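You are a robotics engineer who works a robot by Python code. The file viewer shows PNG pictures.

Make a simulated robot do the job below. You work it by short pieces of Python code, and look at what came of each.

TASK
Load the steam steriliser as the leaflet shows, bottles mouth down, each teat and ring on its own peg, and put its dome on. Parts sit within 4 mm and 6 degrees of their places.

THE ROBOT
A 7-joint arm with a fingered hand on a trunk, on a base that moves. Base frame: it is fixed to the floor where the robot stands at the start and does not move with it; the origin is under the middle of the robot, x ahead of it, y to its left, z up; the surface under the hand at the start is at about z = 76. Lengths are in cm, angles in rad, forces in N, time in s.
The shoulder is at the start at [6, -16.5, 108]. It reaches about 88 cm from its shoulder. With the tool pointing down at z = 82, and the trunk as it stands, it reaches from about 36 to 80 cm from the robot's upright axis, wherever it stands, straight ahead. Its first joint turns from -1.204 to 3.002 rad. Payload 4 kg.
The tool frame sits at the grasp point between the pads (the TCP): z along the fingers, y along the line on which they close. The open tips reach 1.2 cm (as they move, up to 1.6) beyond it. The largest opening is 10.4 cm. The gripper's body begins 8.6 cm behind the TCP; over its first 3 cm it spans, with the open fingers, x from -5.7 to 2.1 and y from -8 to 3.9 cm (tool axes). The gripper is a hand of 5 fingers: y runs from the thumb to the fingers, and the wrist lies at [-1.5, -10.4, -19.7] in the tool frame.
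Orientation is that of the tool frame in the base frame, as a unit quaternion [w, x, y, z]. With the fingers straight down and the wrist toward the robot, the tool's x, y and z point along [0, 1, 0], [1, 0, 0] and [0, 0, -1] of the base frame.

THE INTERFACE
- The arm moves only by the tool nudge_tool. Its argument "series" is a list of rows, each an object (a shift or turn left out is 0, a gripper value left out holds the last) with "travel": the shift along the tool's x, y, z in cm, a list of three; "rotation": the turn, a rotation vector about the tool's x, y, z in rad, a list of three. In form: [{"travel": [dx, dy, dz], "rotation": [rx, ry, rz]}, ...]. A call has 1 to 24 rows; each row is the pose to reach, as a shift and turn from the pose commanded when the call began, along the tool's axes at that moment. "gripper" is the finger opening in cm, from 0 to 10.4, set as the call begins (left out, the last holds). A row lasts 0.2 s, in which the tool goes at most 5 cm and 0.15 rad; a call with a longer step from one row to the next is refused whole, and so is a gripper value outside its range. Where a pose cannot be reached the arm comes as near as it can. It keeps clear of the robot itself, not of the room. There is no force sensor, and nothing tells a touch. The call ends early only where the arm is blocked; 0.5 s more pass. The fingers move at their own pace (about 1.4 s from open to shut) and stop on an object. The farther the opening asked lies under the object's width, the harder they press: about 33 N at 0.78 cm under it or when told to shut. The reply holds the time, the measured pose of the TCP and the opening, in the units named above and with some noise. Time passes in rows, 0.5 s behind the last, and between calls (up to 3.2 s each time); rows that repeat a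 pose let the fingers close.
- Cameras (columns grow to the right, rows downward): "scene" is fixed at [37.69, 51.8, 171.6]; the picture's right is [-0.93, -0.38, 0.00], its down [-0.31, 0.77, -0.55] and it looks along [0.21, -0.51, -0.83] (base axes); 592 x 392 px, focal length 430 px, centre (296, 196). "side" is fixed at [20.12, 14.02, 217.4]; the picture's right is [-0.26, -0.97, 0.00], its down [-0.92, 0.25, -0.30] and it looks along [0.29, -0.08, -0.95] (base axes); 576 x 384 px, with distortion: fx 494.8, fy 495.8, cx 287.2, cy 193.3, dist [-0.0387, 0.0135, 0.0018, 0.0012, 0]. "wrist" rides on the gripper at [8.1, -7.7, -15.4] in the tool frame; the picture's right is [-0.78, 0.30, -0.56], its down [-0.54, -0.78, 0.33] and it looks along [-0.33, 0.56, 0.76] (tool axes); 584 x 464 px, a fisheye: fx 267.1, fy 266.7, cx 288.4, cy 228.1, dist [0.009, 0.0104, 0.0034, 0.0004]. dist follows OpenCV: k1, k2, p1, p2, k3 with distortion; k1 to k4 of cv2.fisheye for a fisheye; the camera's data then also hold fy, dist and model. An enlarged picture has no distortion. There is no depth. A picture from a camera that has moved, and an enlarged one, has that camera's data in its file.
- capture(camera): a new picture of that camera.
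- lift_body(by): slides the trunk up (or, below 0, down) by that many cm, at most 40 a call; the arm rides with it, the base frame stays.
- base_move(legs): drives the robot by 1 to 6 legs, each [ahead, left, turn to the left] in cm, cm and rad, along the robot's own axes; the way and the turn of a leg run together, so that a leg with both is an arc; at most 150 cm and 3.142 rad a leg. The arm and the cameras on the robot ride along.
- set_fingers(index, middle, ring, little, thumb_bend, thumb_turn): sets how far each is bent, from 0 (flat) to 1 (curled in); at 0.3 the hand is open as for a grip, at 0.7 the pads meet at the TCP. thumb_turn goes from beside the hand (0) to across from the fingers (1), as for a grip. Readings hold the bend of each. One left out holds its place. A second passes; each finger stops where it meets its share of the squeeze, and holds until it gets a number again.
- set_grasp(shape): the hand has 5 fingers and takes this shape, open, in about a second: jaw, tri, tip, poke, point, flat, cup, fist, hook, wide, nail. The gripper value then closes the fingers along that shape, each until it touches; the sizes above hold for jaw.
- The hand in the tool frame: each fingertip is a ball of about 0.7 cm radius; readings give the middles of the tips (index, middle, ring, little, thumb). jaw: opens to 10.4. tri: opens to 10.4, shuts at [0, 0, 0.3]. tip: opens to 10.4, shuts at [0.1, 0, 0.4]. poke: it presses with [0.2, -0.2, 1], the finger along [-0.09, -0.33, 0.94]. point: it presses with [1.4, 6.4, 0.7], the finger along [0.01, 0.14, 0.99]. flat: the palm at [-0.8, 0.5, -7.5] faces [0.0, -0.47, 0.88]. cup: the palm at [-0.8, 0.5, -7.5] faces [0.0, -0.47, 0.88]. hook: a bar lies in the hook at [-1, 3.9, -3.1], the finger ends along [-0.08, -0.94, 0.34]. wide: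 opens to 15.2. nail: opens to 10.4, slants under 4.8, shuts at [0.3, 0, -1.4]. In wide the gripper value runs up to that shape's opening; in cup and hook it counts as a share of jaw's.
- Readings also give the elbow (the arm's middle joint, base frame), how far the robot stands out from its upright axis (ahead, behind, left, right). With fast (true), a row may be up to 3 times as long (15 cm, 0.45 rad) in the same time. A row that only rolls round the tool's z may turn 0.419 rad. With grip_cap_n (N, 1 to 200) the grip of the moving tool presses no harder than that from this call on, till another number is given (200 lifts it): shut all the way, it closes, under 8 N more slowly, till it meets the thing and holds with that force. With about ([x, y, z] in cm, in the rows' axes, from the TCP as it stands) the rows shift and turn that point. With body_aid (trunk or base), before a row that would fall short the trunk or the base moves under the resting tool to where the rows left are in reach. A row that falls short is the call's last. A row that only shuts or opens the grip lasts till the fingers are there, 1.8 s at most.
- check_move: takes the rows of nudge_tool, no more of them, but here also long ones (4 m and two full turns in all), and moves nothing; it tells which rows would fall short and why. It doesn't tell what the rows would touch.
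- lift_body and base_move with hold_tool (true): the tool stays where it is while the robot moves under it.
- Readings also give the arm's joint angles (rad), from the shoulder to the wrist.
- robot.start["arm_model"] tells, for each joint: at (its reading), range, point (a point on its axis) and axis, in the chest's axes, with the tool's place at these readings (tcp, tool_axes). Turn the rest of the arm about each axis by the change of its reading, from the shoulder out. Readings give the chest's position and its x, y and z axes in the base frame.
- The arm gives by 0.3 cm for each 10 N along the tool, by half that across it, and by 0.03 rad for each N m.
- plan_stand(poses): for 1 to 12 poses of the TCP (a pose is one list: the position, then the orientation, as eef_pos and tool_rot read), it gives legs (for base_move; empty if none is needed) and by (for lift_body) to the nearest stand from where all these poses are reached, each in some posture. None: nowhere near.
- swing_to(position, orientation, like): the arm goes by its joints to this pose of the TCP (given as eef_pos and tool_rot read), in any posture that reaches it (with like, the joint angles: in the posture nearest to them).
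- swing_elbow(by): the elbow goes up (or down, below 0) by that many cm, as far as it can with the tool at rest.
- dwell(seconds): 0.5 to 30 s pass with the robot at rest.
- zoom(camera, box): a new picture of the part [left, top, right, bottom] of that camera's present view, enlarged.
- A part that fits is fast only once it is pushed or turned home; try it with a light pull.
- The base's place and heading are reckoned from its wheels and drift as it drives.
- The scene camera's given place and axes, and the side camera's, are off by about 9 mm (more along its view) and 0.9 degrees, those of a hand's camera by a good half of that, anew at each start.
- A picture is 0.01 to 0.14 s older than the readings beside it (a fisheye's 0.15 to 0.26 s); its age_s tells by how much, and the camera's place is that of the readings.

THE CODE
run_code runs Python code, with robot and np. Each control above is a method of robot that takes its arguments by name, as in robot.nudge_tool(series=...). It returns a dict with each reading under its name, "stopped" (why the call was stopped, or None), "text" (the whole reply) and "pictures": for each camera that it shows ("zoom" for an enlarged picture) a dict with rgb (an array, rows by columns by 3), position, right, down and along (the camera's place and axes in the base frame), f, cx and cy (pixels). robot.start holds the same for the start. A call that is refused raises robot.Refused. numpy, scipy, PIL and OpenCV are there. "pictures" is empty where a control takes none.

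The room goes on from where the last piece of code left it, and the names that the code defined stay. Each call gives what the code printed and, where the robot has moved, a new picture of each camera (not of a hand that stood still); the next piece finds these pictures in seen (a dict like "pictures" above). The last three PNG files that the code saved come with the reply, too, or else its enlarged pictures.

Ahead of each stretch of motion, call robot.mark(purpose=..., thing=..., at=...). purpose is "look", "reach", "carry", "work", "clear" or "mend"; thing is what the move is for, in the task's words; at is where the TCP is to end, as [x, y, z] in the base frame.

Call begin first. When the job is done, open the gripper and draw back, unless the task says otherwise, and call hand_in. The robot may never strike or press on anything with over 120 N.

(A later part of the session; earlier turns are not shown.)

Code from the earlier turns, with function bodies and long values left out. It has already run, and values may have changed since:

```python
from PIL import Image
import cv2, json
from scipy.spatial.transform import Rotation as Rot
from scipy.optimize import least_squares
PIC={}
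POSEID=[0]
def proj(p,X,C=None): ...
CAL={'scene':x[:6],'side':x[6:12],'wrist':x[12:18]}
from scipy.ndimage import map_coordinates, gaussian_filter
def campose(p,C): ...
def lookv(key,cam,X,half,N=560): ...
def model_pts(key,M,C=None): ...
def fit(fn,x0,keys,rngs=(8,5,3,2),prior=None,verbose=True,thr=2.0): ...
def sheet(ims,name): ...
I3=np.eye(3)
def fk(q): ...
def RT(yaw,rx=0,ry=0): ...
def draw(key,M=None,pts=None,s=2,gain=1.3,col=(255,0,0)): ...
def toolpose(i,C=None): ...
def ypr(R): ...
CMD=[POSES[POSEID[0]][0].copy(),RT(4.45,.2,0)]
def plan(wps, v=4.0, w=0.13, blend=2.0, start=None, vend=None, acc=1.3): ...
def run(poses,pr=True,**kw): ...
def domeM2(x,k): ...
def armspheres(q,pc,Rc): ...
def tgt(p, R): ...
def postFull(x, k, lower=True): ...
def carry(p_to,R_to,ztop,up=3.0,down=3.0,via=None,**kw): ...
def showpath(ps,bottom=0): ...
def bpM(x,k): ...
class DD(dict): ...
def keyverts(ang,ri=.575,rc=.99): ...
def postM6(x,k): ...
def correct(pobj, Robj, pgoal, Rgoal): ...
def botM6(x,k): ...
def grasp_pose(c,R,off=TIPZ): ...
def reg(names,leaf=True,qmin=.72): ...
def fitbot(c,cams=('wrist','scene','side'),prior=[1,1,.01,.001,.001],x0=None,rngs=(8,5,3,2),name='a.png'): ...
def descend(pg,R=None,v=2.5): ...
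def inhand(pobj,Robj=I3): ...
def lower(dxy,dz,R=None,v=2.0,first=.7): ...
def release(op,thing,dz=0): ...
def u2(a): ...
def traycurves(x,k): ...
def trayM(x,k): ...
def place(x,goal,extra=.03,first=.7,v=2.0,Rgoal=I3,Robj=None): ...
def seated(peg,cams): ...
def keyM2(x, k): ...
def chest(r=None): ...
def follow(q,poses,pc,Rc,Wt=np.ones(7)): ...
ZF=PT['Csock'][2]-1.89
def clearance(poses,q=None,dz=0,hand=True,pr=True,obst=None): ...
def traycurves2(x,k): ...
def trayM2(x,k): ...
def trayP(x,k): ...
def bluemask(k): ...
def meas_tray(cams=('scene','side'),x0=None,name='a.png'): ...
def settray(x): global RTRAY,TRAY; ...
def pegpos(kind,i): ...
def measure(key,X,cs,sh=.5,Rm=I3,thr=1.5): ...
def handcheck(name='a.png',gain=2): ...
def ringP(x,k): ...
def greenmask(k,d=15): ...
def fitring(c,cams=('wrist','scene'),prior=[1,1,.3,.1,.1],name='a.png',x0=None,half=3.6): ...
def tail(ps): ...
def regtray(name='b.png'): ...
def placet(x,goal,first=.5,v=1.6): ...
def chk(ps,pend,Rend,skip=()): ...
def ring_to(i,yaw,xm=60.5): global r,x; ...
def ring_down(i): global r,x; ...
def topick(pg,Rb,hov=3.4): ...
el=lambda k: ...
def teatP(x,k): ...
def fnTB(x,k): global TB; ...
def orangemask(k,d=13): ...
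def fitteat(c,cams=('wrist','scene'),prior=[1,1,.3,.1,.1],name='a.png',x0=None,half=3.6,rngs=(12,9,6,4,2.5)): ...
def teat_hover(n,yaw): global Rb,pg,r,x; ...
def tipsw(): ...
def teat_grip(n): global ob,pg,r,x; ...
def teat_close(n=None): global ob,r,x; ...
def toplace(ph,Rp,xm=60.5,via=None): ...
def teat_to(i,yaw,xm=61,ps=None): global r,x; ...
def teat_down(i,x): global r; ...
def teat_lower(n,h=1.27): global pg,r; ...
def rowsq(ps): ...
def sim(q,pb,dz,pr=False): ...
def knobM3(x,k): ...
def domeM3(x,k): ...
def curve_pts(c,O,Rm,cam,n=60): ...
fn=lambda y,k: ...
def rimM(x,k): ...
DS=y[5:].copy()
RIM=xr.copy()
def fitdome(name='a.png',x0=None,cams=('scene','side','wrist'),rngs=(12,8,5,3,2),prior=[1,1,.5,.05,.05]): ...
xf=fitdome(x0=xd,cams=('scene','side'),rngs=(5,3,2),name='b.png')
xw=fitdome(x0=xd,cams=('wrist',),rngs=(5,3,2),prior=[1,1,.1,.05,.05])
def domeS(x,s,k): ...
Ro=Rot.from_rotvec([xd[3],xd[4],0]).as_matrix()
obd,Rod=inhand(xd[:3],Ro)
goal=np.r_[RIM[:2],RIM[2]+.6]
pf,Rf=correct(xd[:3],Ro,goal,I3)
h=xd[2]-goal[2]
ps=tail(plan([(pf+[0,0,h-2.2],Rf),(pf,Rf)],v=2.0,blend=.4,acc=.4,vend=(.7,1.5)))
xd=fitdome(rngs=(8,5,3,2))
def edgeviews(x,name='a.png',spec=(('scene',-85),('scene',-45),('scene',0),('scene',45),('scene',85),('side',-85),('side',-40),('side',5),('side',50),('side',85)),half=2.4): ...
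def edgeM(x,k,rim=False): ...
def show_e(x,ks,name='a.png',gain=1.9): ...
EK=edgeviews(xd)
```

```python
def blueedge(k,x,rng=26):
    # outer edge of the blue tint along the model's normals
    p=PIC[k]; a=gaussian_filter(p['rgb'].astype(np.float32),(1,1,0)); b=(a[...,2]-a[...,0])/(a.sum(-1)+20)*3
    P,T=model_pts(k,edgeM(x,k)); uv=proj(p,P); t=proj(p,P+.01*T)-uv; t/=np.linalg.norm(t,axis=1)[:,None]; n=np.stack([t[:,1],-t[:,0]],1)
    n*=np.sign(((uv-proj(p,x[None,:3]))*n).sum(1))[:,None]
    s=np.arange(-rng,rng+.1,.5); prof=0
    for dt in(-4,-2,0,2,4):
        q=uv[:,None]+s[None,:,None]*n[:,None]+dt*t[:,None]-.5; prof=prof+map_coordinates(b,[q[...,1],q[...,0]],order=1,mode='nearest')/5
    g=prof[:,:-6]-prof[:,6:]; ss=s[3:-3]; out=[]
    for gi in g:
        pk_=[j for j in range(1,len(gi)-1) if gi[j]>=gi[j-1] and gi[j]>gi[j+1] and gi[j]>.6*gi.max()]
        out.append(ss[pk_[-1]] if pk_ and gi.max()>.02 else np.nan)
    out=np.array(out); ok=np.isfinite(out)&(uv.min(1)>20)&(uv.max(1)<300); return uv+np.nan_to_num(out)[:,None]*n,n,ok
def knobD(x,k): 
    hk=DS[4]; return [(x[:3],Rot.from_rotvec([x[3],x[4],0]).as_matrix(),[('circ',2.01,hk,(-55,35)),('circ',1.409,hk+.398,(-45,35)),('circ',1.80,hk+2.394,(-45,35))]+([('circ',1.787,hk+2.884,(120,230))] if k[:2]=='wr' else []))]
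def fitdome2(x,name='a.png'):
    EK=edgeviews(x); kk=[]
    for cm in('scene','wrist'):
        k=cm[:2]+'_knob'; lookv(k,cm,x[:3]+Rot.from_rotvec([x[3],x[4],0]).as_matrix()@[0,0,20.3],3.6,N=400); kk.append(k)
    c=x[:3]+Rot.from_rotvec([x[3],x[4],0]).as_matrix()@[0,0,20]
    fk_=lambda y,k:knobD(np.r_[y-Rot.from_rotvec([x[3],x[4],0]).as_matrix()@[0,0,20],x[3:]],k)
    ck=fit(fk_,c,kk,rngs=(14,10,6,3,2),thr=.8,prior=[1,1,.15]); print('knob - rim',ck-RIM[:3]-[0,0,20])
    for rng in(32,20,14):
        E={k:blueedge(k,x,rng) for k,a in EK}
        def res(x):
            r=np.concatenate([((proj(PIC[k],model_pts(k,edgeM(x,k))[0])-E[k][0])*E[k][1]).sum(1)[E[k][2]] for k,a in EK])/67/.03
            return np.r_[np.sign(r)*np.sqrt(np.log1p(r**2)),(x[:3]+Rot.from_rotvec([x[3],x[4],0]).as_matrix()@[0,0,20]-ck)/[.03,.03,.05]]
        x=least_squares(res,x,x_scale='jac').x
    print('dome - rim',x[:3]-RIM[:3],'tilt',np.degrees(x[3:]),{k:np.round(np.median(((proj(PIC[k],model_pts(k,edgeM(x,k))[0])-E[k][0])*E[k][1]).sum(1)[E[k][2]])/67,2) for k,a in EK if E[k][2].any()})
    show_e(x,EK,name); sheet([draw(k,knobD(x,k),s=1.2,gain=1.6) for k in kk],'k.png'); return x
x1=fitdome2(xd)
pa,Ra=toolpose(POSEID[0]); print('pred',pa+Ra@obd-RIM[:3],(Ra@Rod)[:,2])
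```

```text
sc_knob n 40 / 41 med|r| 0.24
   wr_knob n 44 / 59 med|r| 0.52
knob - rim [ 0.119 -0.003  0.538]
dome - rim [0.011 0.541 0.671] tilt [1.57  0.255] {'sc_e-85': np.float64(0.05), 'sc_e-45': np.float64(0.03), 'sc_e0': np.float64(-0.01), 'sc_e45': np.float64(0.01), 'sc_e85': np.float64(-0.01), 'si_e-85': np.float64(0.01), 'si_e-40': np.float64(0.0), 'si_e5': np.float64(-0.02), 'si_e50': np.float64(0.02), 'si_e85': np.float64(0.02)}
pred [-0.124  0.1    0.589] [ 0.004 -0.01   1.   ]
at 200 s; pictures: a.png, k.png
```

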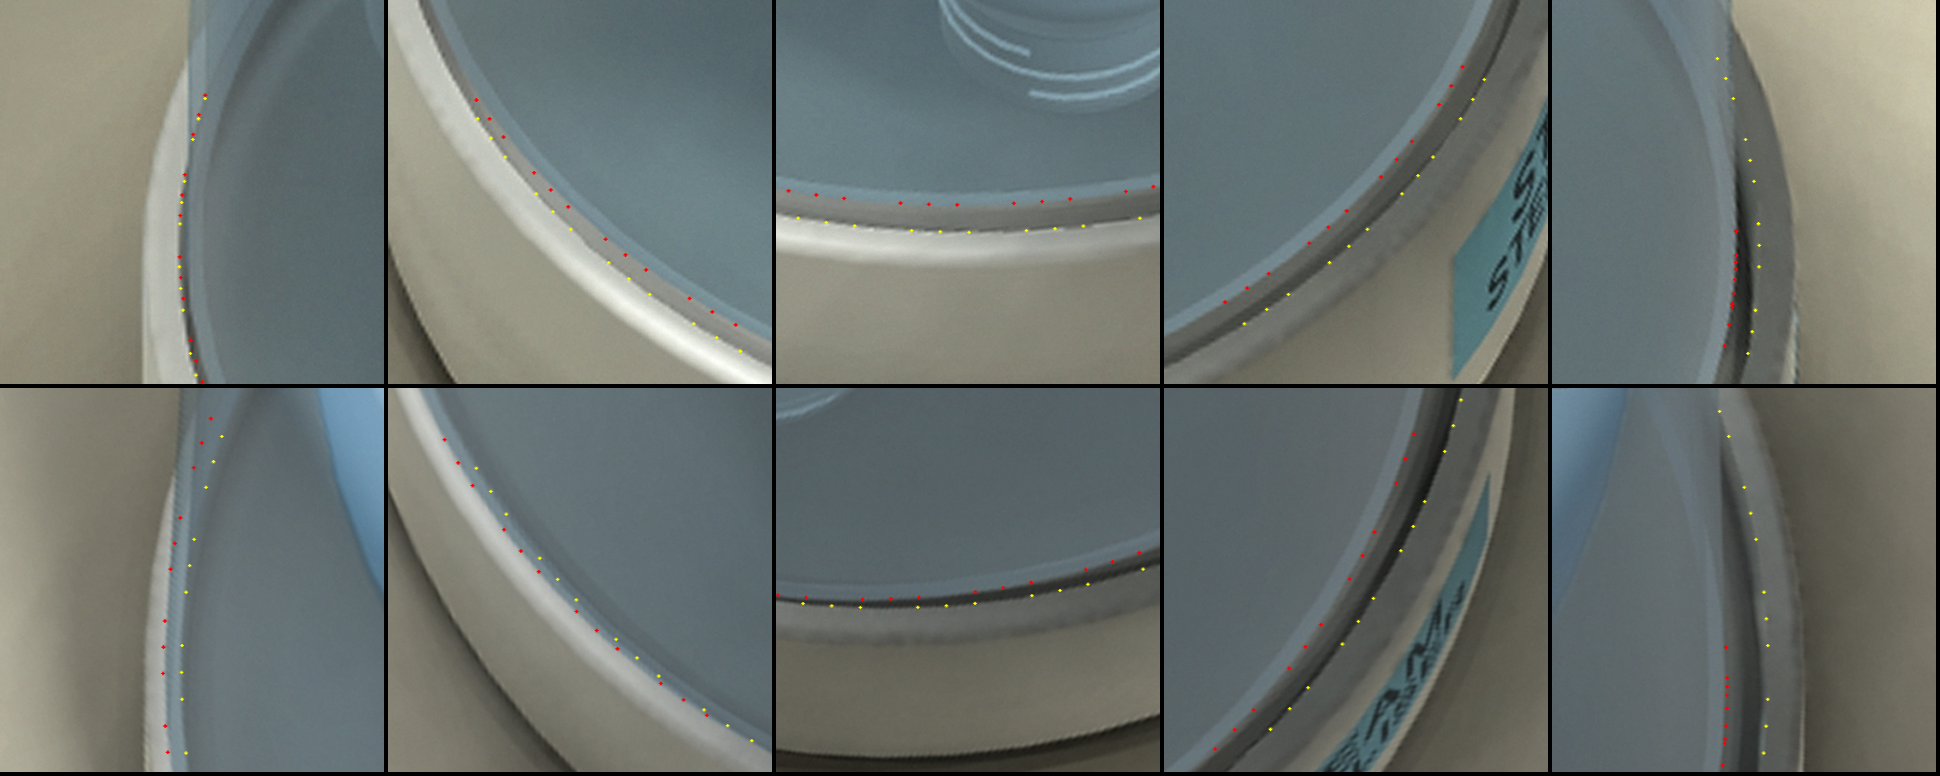

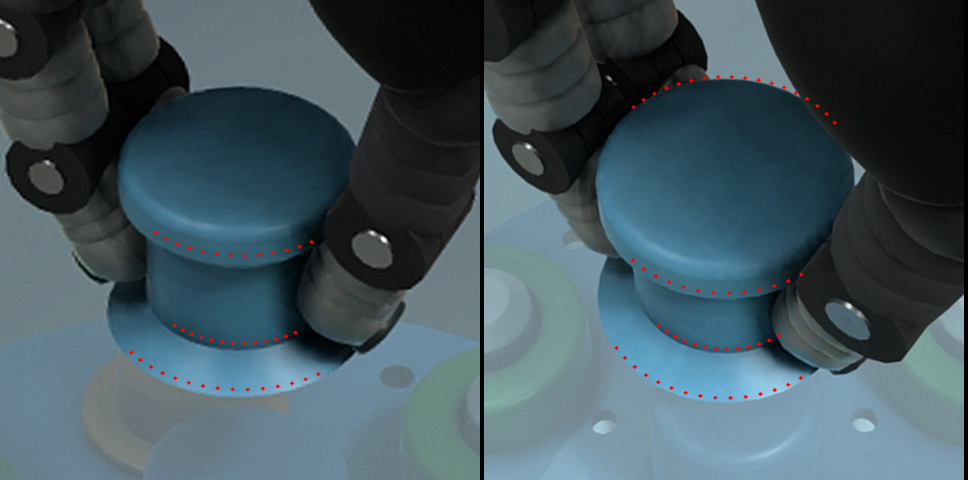

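```python
x1[0]-=.03
Ro=Rot.from_rotvec([x1[3],x1[4],0]).as_matrix(); obd,Rod=inhand(x1[:3],Ro)
goal=np.r_[RIM[:2]+[0,-.04],RIM[2]+.35]; pf,Rf=correct(x1[:3],Ro,goal,I3); print(pf-CMD[0],ypr(Rf))
p0,R0=CMD; v=Rot.from_matrix(Rf@R0.T).as_rotvec()
r=run([(p0+f*(pf-p0),Rot.from_rotvec(f*v).as_matrix()@R0) for f in(.2,.55,.85,.98,1)])
pa,Ra=toolpose(POSEID[0]); c=pa+Ra@obd; z=(Ra@Rod)[:,2]; xp=np.r_[c,-z[1],z[0]]; print('pred',xp[:3]-RIM[:3],np.degrees(xp[3:]))
x2=fitdome2(xp)
```

```text
[-0.072 -0.019 -0.31 ] [-21.98  -3.04  -2.21]
pose 83 t 201.1 stopped None [ 56.55 -25.32 103.17] yaw/rx/ry [-22.02  -3.1   -1.95] open 1.65 q [1.545, 1.67, -1.848, 2.351, -2.501, 1.173, -1.766] elbow [22.04, -41.91, 130.11] chest [13.76, 7.6, 130.23]
   err [-0.282 -0.042 -0.04 ] [ 0.21 -0.15 -0.03] bend [0.64, 0.65, 1.0, 1.0, 0.6, 1.0] tips [[1.0, 1.52, 0.34], [-0.74, 1.33, 0.45], [-2.5, -0.43, -6.57], [-3.7, -0.53, -7.04], [0.11, -1.99, 0.24]]
pred [ 0.1   -0.086  0.34 ] [-0.267 -0.301]
   sc_knob n 40 / 41 med|r| 0.28
   wr_knob n 53 / 59 med|r| 0.76
knob - rim [-0.018 -0.04   0.292]
dome - rim [ 0.143 -0.094  0.385] tilt [-0.159 -0.514] {'sc_e-85': np.float64(0.03), 'sc_e-45': np.float64(0.02), 'sc_e0': np.float64(-0.02), 'sc_e45': np.float64(0.01), 'sc_e85': np.float64(-0.0), 'si_e-85': np.float64(0.01), 'si_e-40': np.float64(0.0), 'si_e5': np.float64(-0.01), 'si_e50': np.float64(0.02), 'si_e85': np.float64(0.02)}
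at 201 s; pictures: scene, wrist, side, a.png, k.png
```

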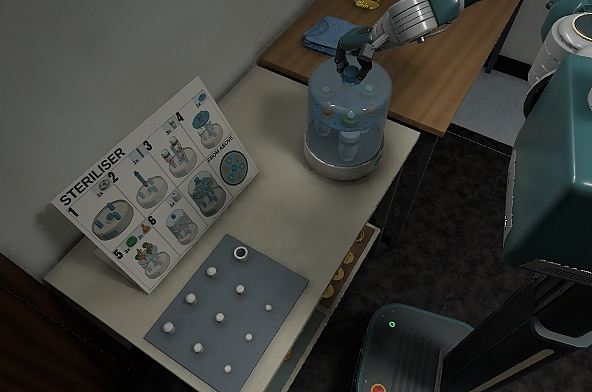

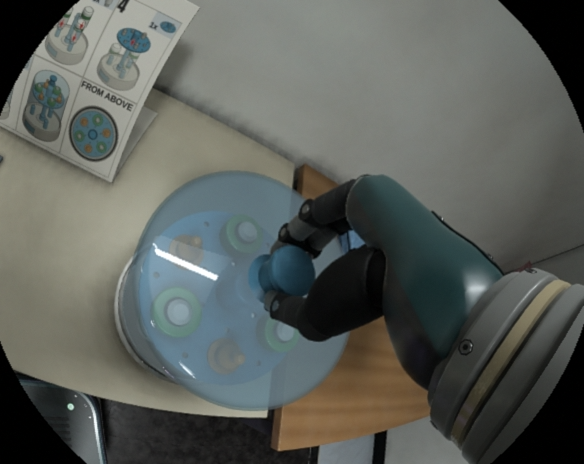

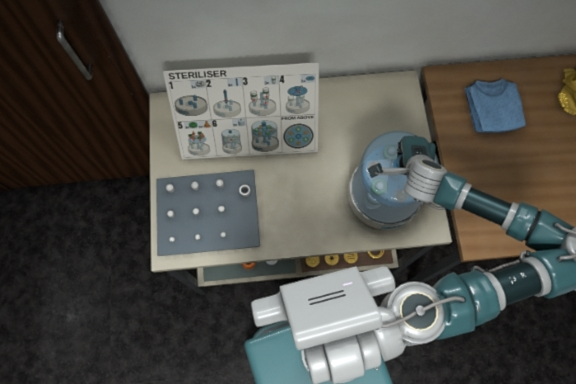

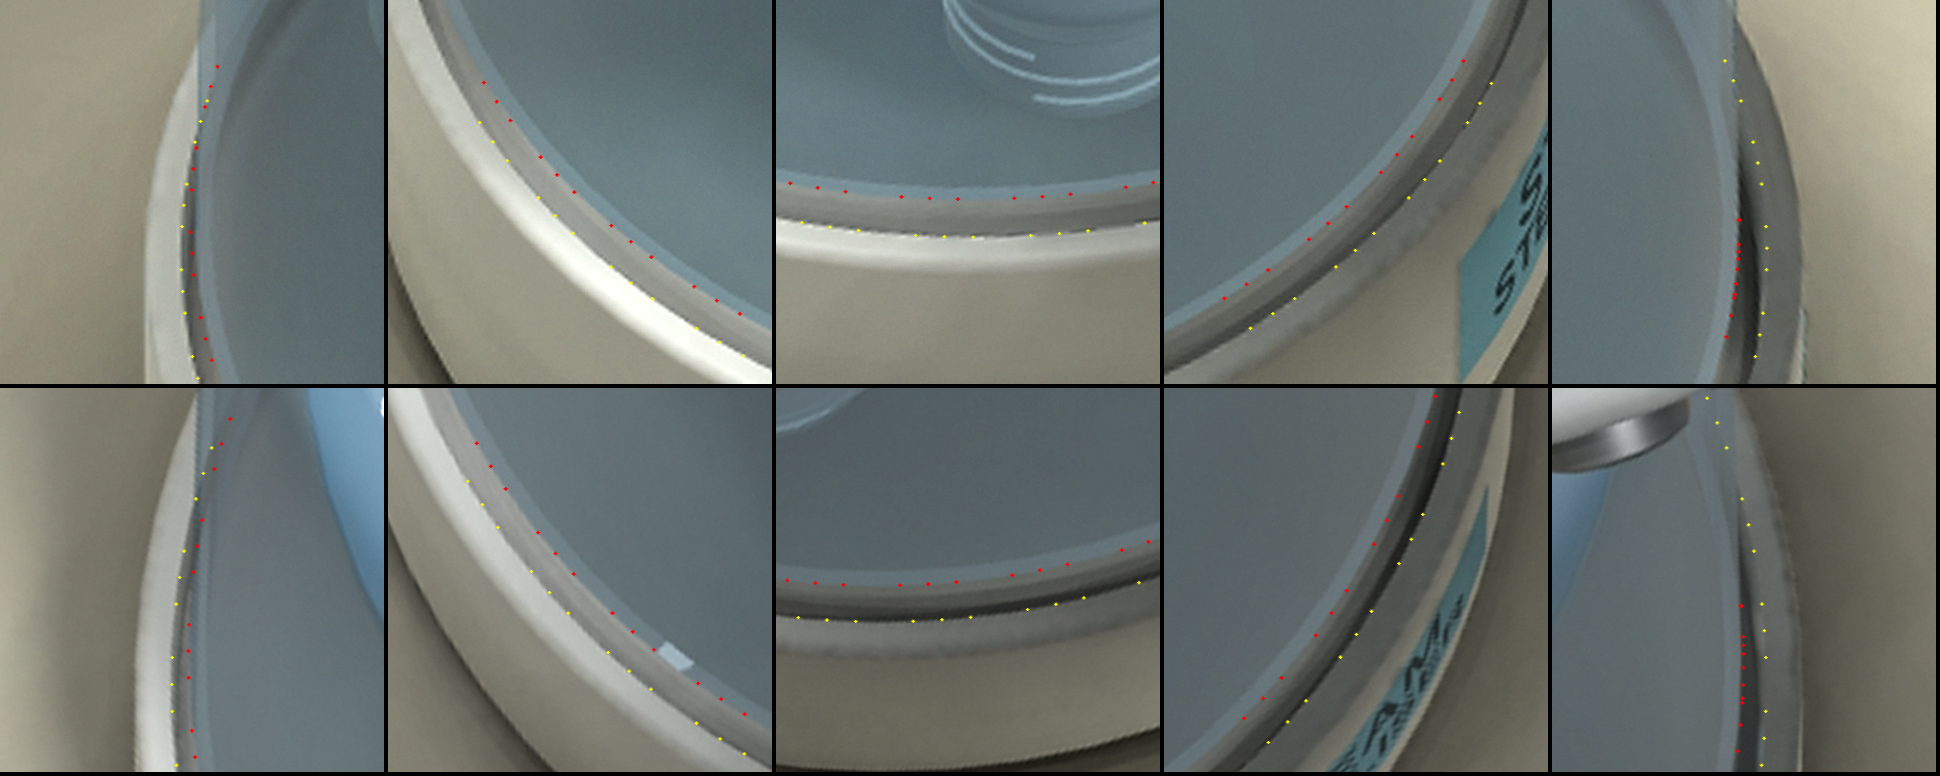

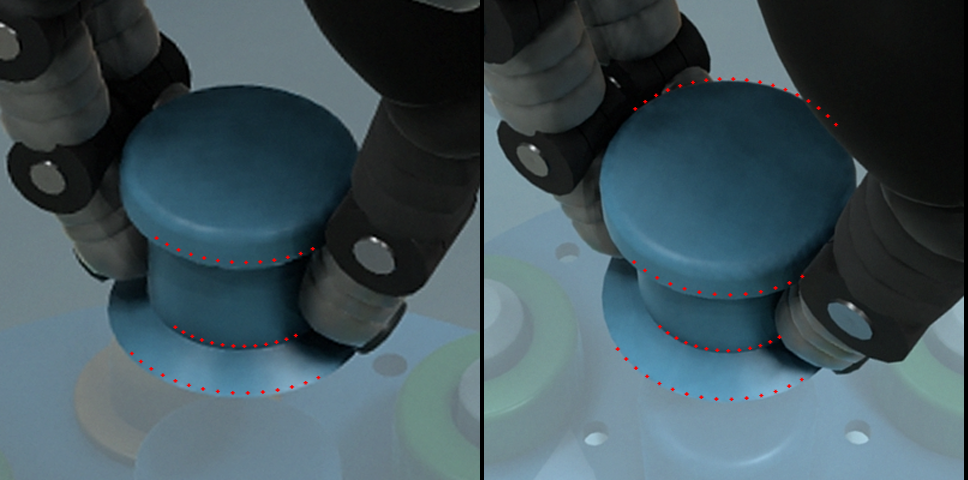

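```python
Ro=Rot.from_rotvec([x2[3],x2[4],0]).as_matrix(); obd,Rod=inhand(x2[:3],Ro)
p0,R0=CMD; dl=np.array([-.09,.08,0]); dz=np.array([0,0,-1.33])
r=run([(p0+a*dl+b*dz,R0) for a,b in((.7,.06),(1,.22),(1,.45),(1,.68),(1,.87),(1,.97),(1,1))])
pa,Ra=toolpose(POSEID[0]); c=pa+Ra@obd; z=(Ra@Rod)[:,2]; xp=np.r_[c,-z[1],z[0]]; print('pred',xp[:3]-RIM[:3],np.degrees(xp[3:]))
EK=edgeviews(xp); show_e(xp,EK)
def knobpos(x):
    kk=[]; Rm=Rot.from_rotvec([x[3],x[4],0]).as_matrix()
    for cm in('scene','wrist'):
        k=cm[:2]+'_knob'; lookv(k,cm,x[:3]+Rm@[0,0,20.3],3.6,N=400); kk.append(k)
    fk_=lambda y,k:knobD(np.r_[y-Rm@[0,0,20],x[3:]],k)
    ck=fit(fk_,x[:3]+Rm@[0,0,20],kk,rngs=(14,10,6,3,2),thr=.8,prior=[1,1,.15]); print('knob - rim',ck-RIM[:3]-[0,0,20]); sheet([draw(k,fk_(ck,k),s=1.2,gain=1.6) for k in kk],'k.png')
knobpos(xp)
```

```text
pose 84 t 202.7 stopped None [ 56.58 -25.14 102.19] yaw/rx/ry [-22.02  -3.1   -1.95] open 1.71 q [1.518, 1.656, -1.871, 2.34, -2.545, 1.154, -1.728] elbow [22.49, -42.07, 129.89] chest [13.76, 7.61, 130.23]
   err [-0.162  0.058  0.31 ] [ 0.21 -0.15 -0.03] bend [0.64, 0.66, 1.0, 1.0, 0.62, 1.0] tips [[1.0, 1.52, 0.34], [-0.94, 1.17, 0.43], [-2.5, -0.43, -6.57], [-3.7, -0.53, -7.04], [-0.05, -1.95, 0.33]]
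pred [ 0.173  0.086 -0.595] [-0.159 -0.514]
   sc_knob n 41 / 41 med|r| 0.39
   wr_knob n 57 / 59 med|r| 0.21
knob - rim [-0.085  0.193 -0.841]
at 203 s; pictures: scene, wrist, side, a.png, k.png
```

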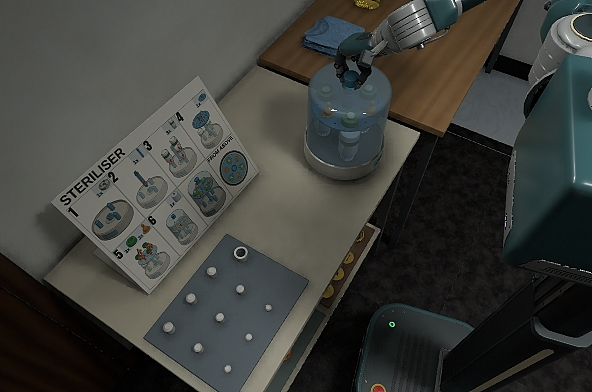

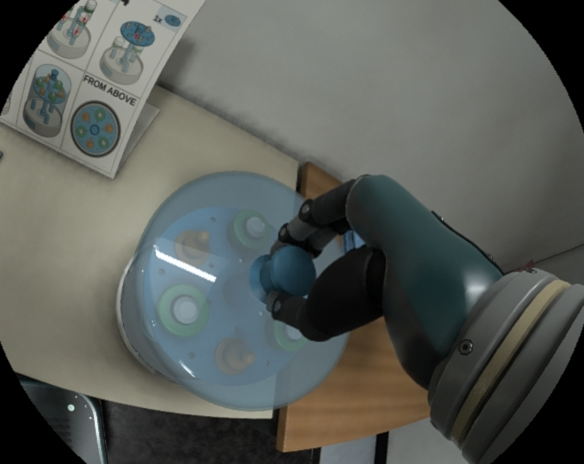

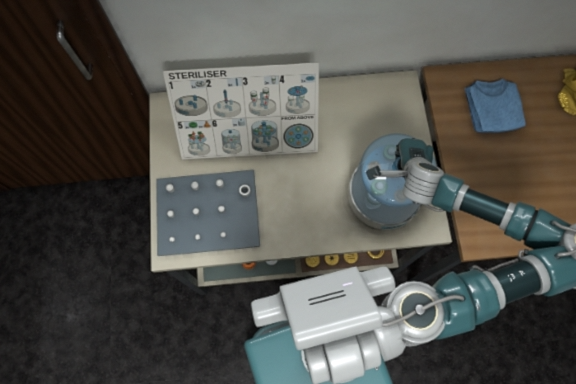

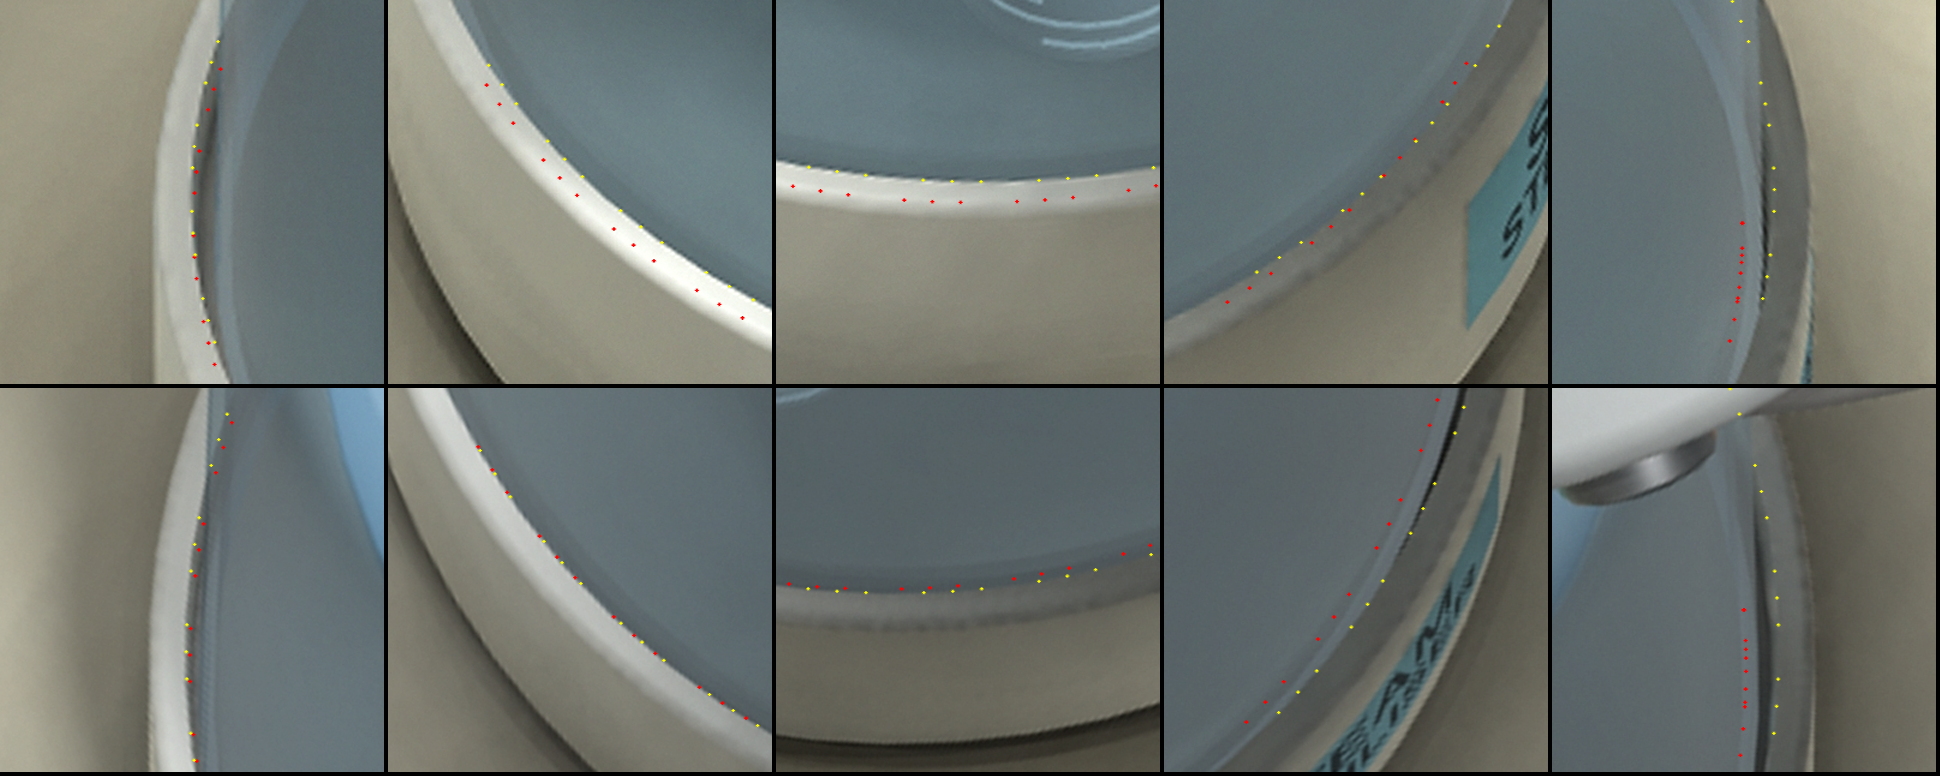

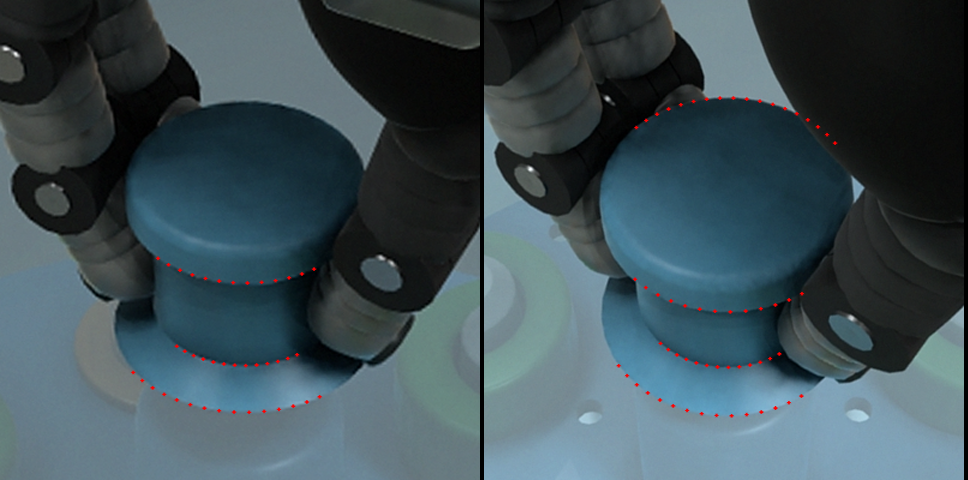

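```python
r=release(5.2,'dome')
p0,R0=CMD
pe=np.array([57,-36,117.]); Re=RT(-25)
ps=tail(plan([(p0+[0,0,7],R0),(pe,Re)],v=3.2,blend=1.2,acc=.8)); 
for p,R in ps: print(p.round(1))
chk(ps,pe,Re,skip=('dome','knob'))
print('tips',tipsw()-np.r_[RIM[:2],0],r['opening'])
robot.mark(purpose='clear',thing='dome',at=pe.tolist())
r=run(ps)
Image.fromarray(np.zeros((8,8,3),np.uint8)).save('n.png')
```

```text
released: opening 5.14 t 204.7
[ 56.7 -25.2 102.7]
[ 56.7 -25.2 104.2]
[ 56.7 -25.2 106.4]
[ 56.8 -25.8 109. ]
[ 56.8 -28.  111. ]
[ 56.9 -30.2 112.6]
[ 56.9 -32.1 114.1]
[ 56.9 -33.6 115.2]
[ 57.  -34.8 116.1]
[ 57.  -35.6 116.7]
[ 57.  -35.9 116.9]
[ 57. -36. 117.]
[ 57. -36. 117.]
check: 14 rows; every row is in reach
fingertips at the last pose, as now bent (base frame): [[60.1, -36.6, 116.7], [59.4, -38.2, 116.7], [55.1, -38.0, 122.6], [54.5, -39.0, 123.2], [53.7, -34.6, 116.8]]
clear: [(('hand', 'hub'), np.float64(7.0), 0), (('hand', 'tray'), np.float64(8.2), 0), (('hand', 'post'), np.float64(9.9), 0), (('hand', 'bB'), np.float64(13.4), 0), (('hand', 'bC'), np.float64(13.9), 0)] joint margins [1.2  0.75 0.71 0.15 0.35 0.66 0.65] elbow [ 17.1 -42.  129. ]
tips [[  3.346  -0.416 101.891]
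 [  2.69   -2.058 101.972]
 [ -3.228   1.324 101.674]] 5.14
pose 86 t 207.4 stopped None [ 56.81 -35.95 117.08] yaw/rx/ry [-25.07  -0.25   0.39] open 5.14 q [1.728, 1.827, -1.477, 2.105, -1.941, 1.339, -2.34] elbow [16.83, -41.85, 129.4] chest [13.82, 7.63, 130.28]
   err [-0.19  0.05  0.08] [ 0.25 -0.39 -0.07] bend [0.5, 0.5, 0.95, 0.96, 0.5, 1.0] tips [[0.86, 3.31, 0.42], [-0.91, 3.32, 0.4], [-2.53, -0.67, -5.6], [-3.66, -0.82, -6.08], [0.01, -3.44, 0.3]]
at 207 s; pictures: scene, wrist, side, n.png
```

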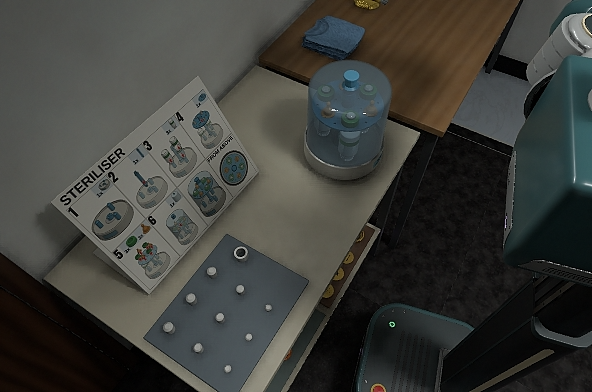

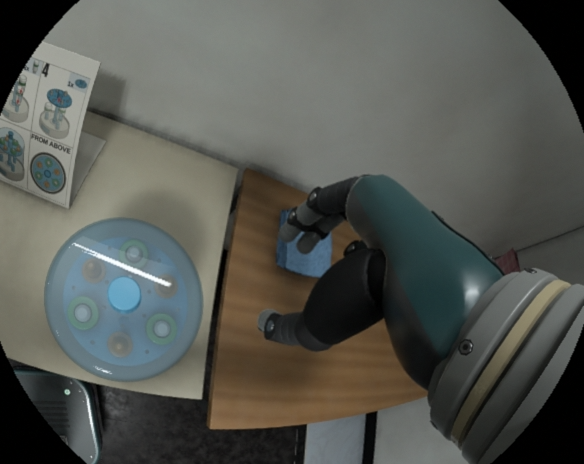

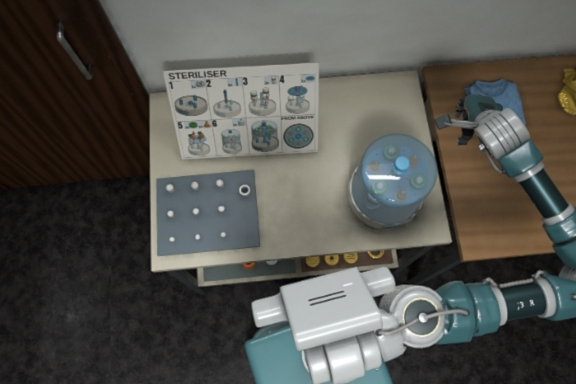

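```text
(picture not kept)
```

```python
kk=[]
for cm in('scene','side'):
    k=cm[:2]+'_knob'; lookv(k,cm,np.r_[RIM[:2],101.8],3.6,N=400); kk.append(k)
def kf(y,k): return [(y,I3,[('circ',1.787,0,(100,260)),('circ',2.01,-2.884,(-60,60))])]
ck=fit(kf,np.r_[RIM[:2],103.3],kk,rngs=(14,10,6,3,2),thr=.8,prior=[1,1,1]); print('knob xy - rim',ck[:2]-RIM[:2],'dome bottom z',ck[2]-2.884-DS[4],'floor',ZF)
ims=[]
for cm in('scene','side','wrist'):
    k=cm[:2]+'_fin'; lookv(k,cm,np.r_[RIM[:2],90 if cm!='wrist' else 95],15 if cm!='wrist' else 12,N=620)
    M=[(pegpos('S',i),I3,[('circ',1.75,.25,'all')]) for i in range(3)] if cm=='wrist' else None
    ims.append(draw(k,M,s=1,gain=1.7 if cm=='scene' else 1.2))
sheet(ims,'a.png')
z=robot.zoom(camera='side',box=[160,55,325,165])['pictures']['zoom']['rgb']; Image.fromarray(z).resize((z.shape[1]*2,z.shape[0]*2),Image.BICUBIC).save('b.png')
s0=robot.start['pictures']['side']['rgb']; s1=robot.capture(camera='side')['pictures']['side']['rgb']; c0=robot.start['pictures']['scene']['rgb']; c1=robot.capture(camera='scene')['pictures']['scene']['rgb']
Image.fromarray(np.vstack([np.hstack([s0,s1]),np.hstack([c0[:,:576],c1[:,:576]])])).save('c.png')
```

```text
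sc_knob n 46 / 46 med|r| 0.24
   si_knob n 35 / 46 med|r| 0.8
knob xy - rim [-0.131  0.132] dome bottom z 81.44825396990419 floor 81.46848356842855
at 207 s; pictures: a.png, b.png, c.png
```

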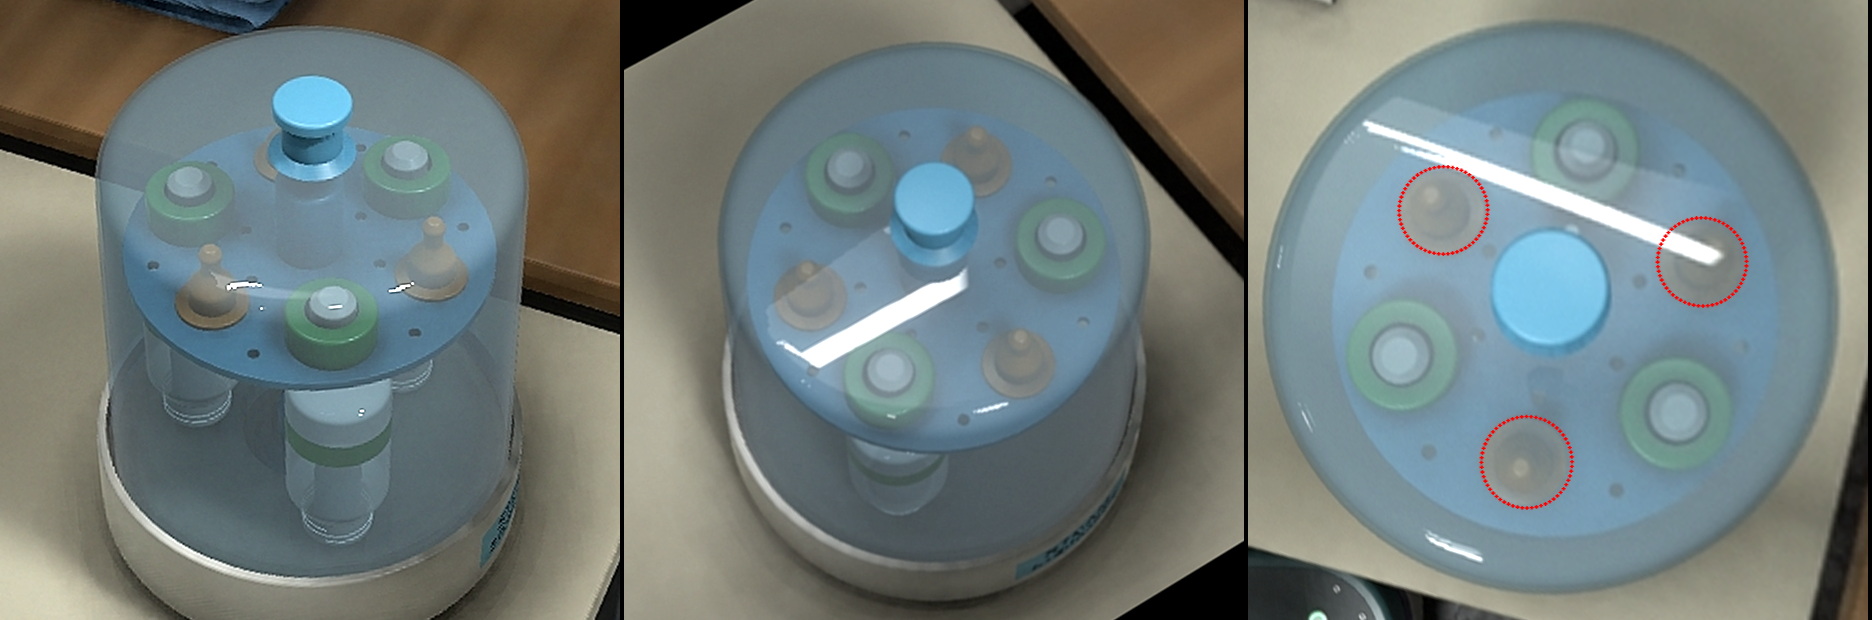

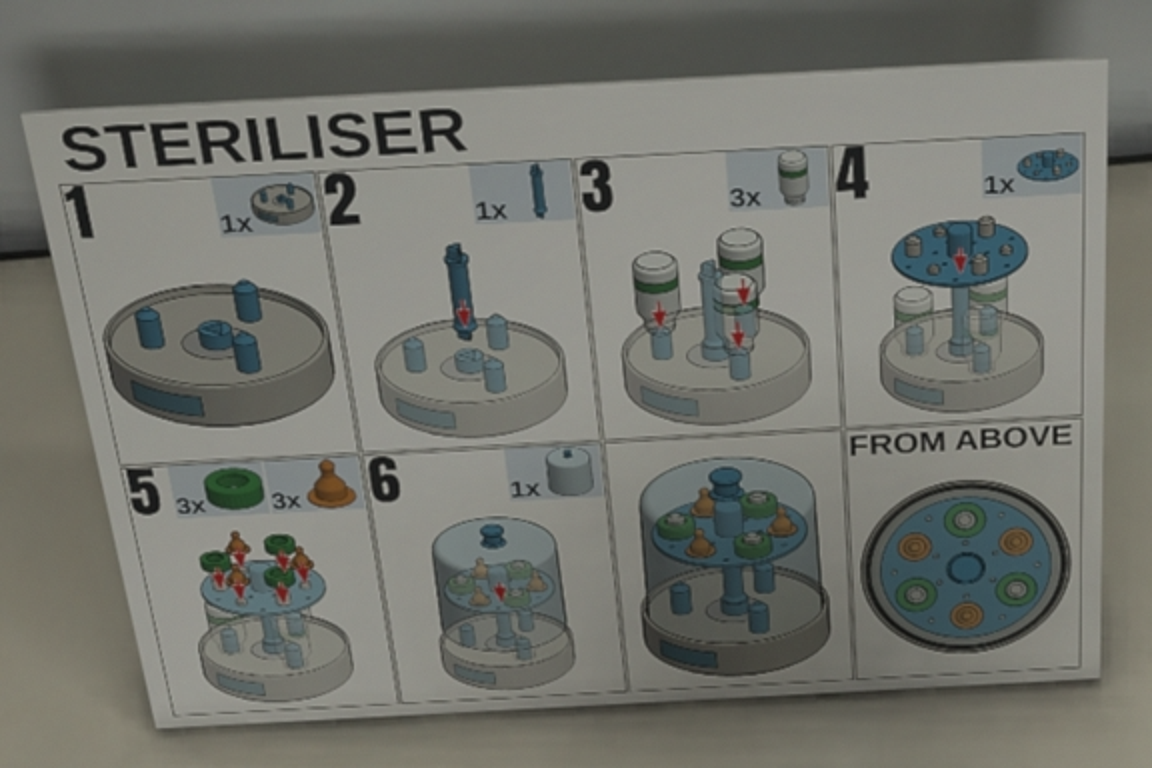

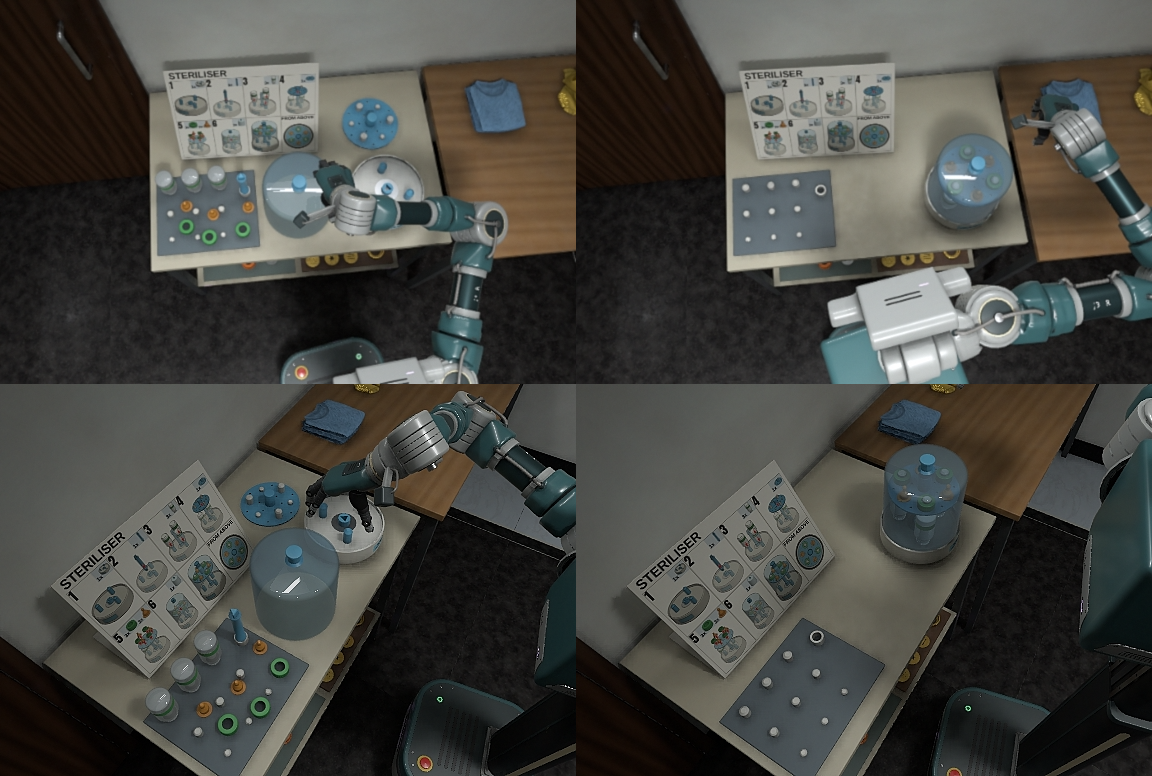

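Request:
hand_in()

```text
Handed in.
```

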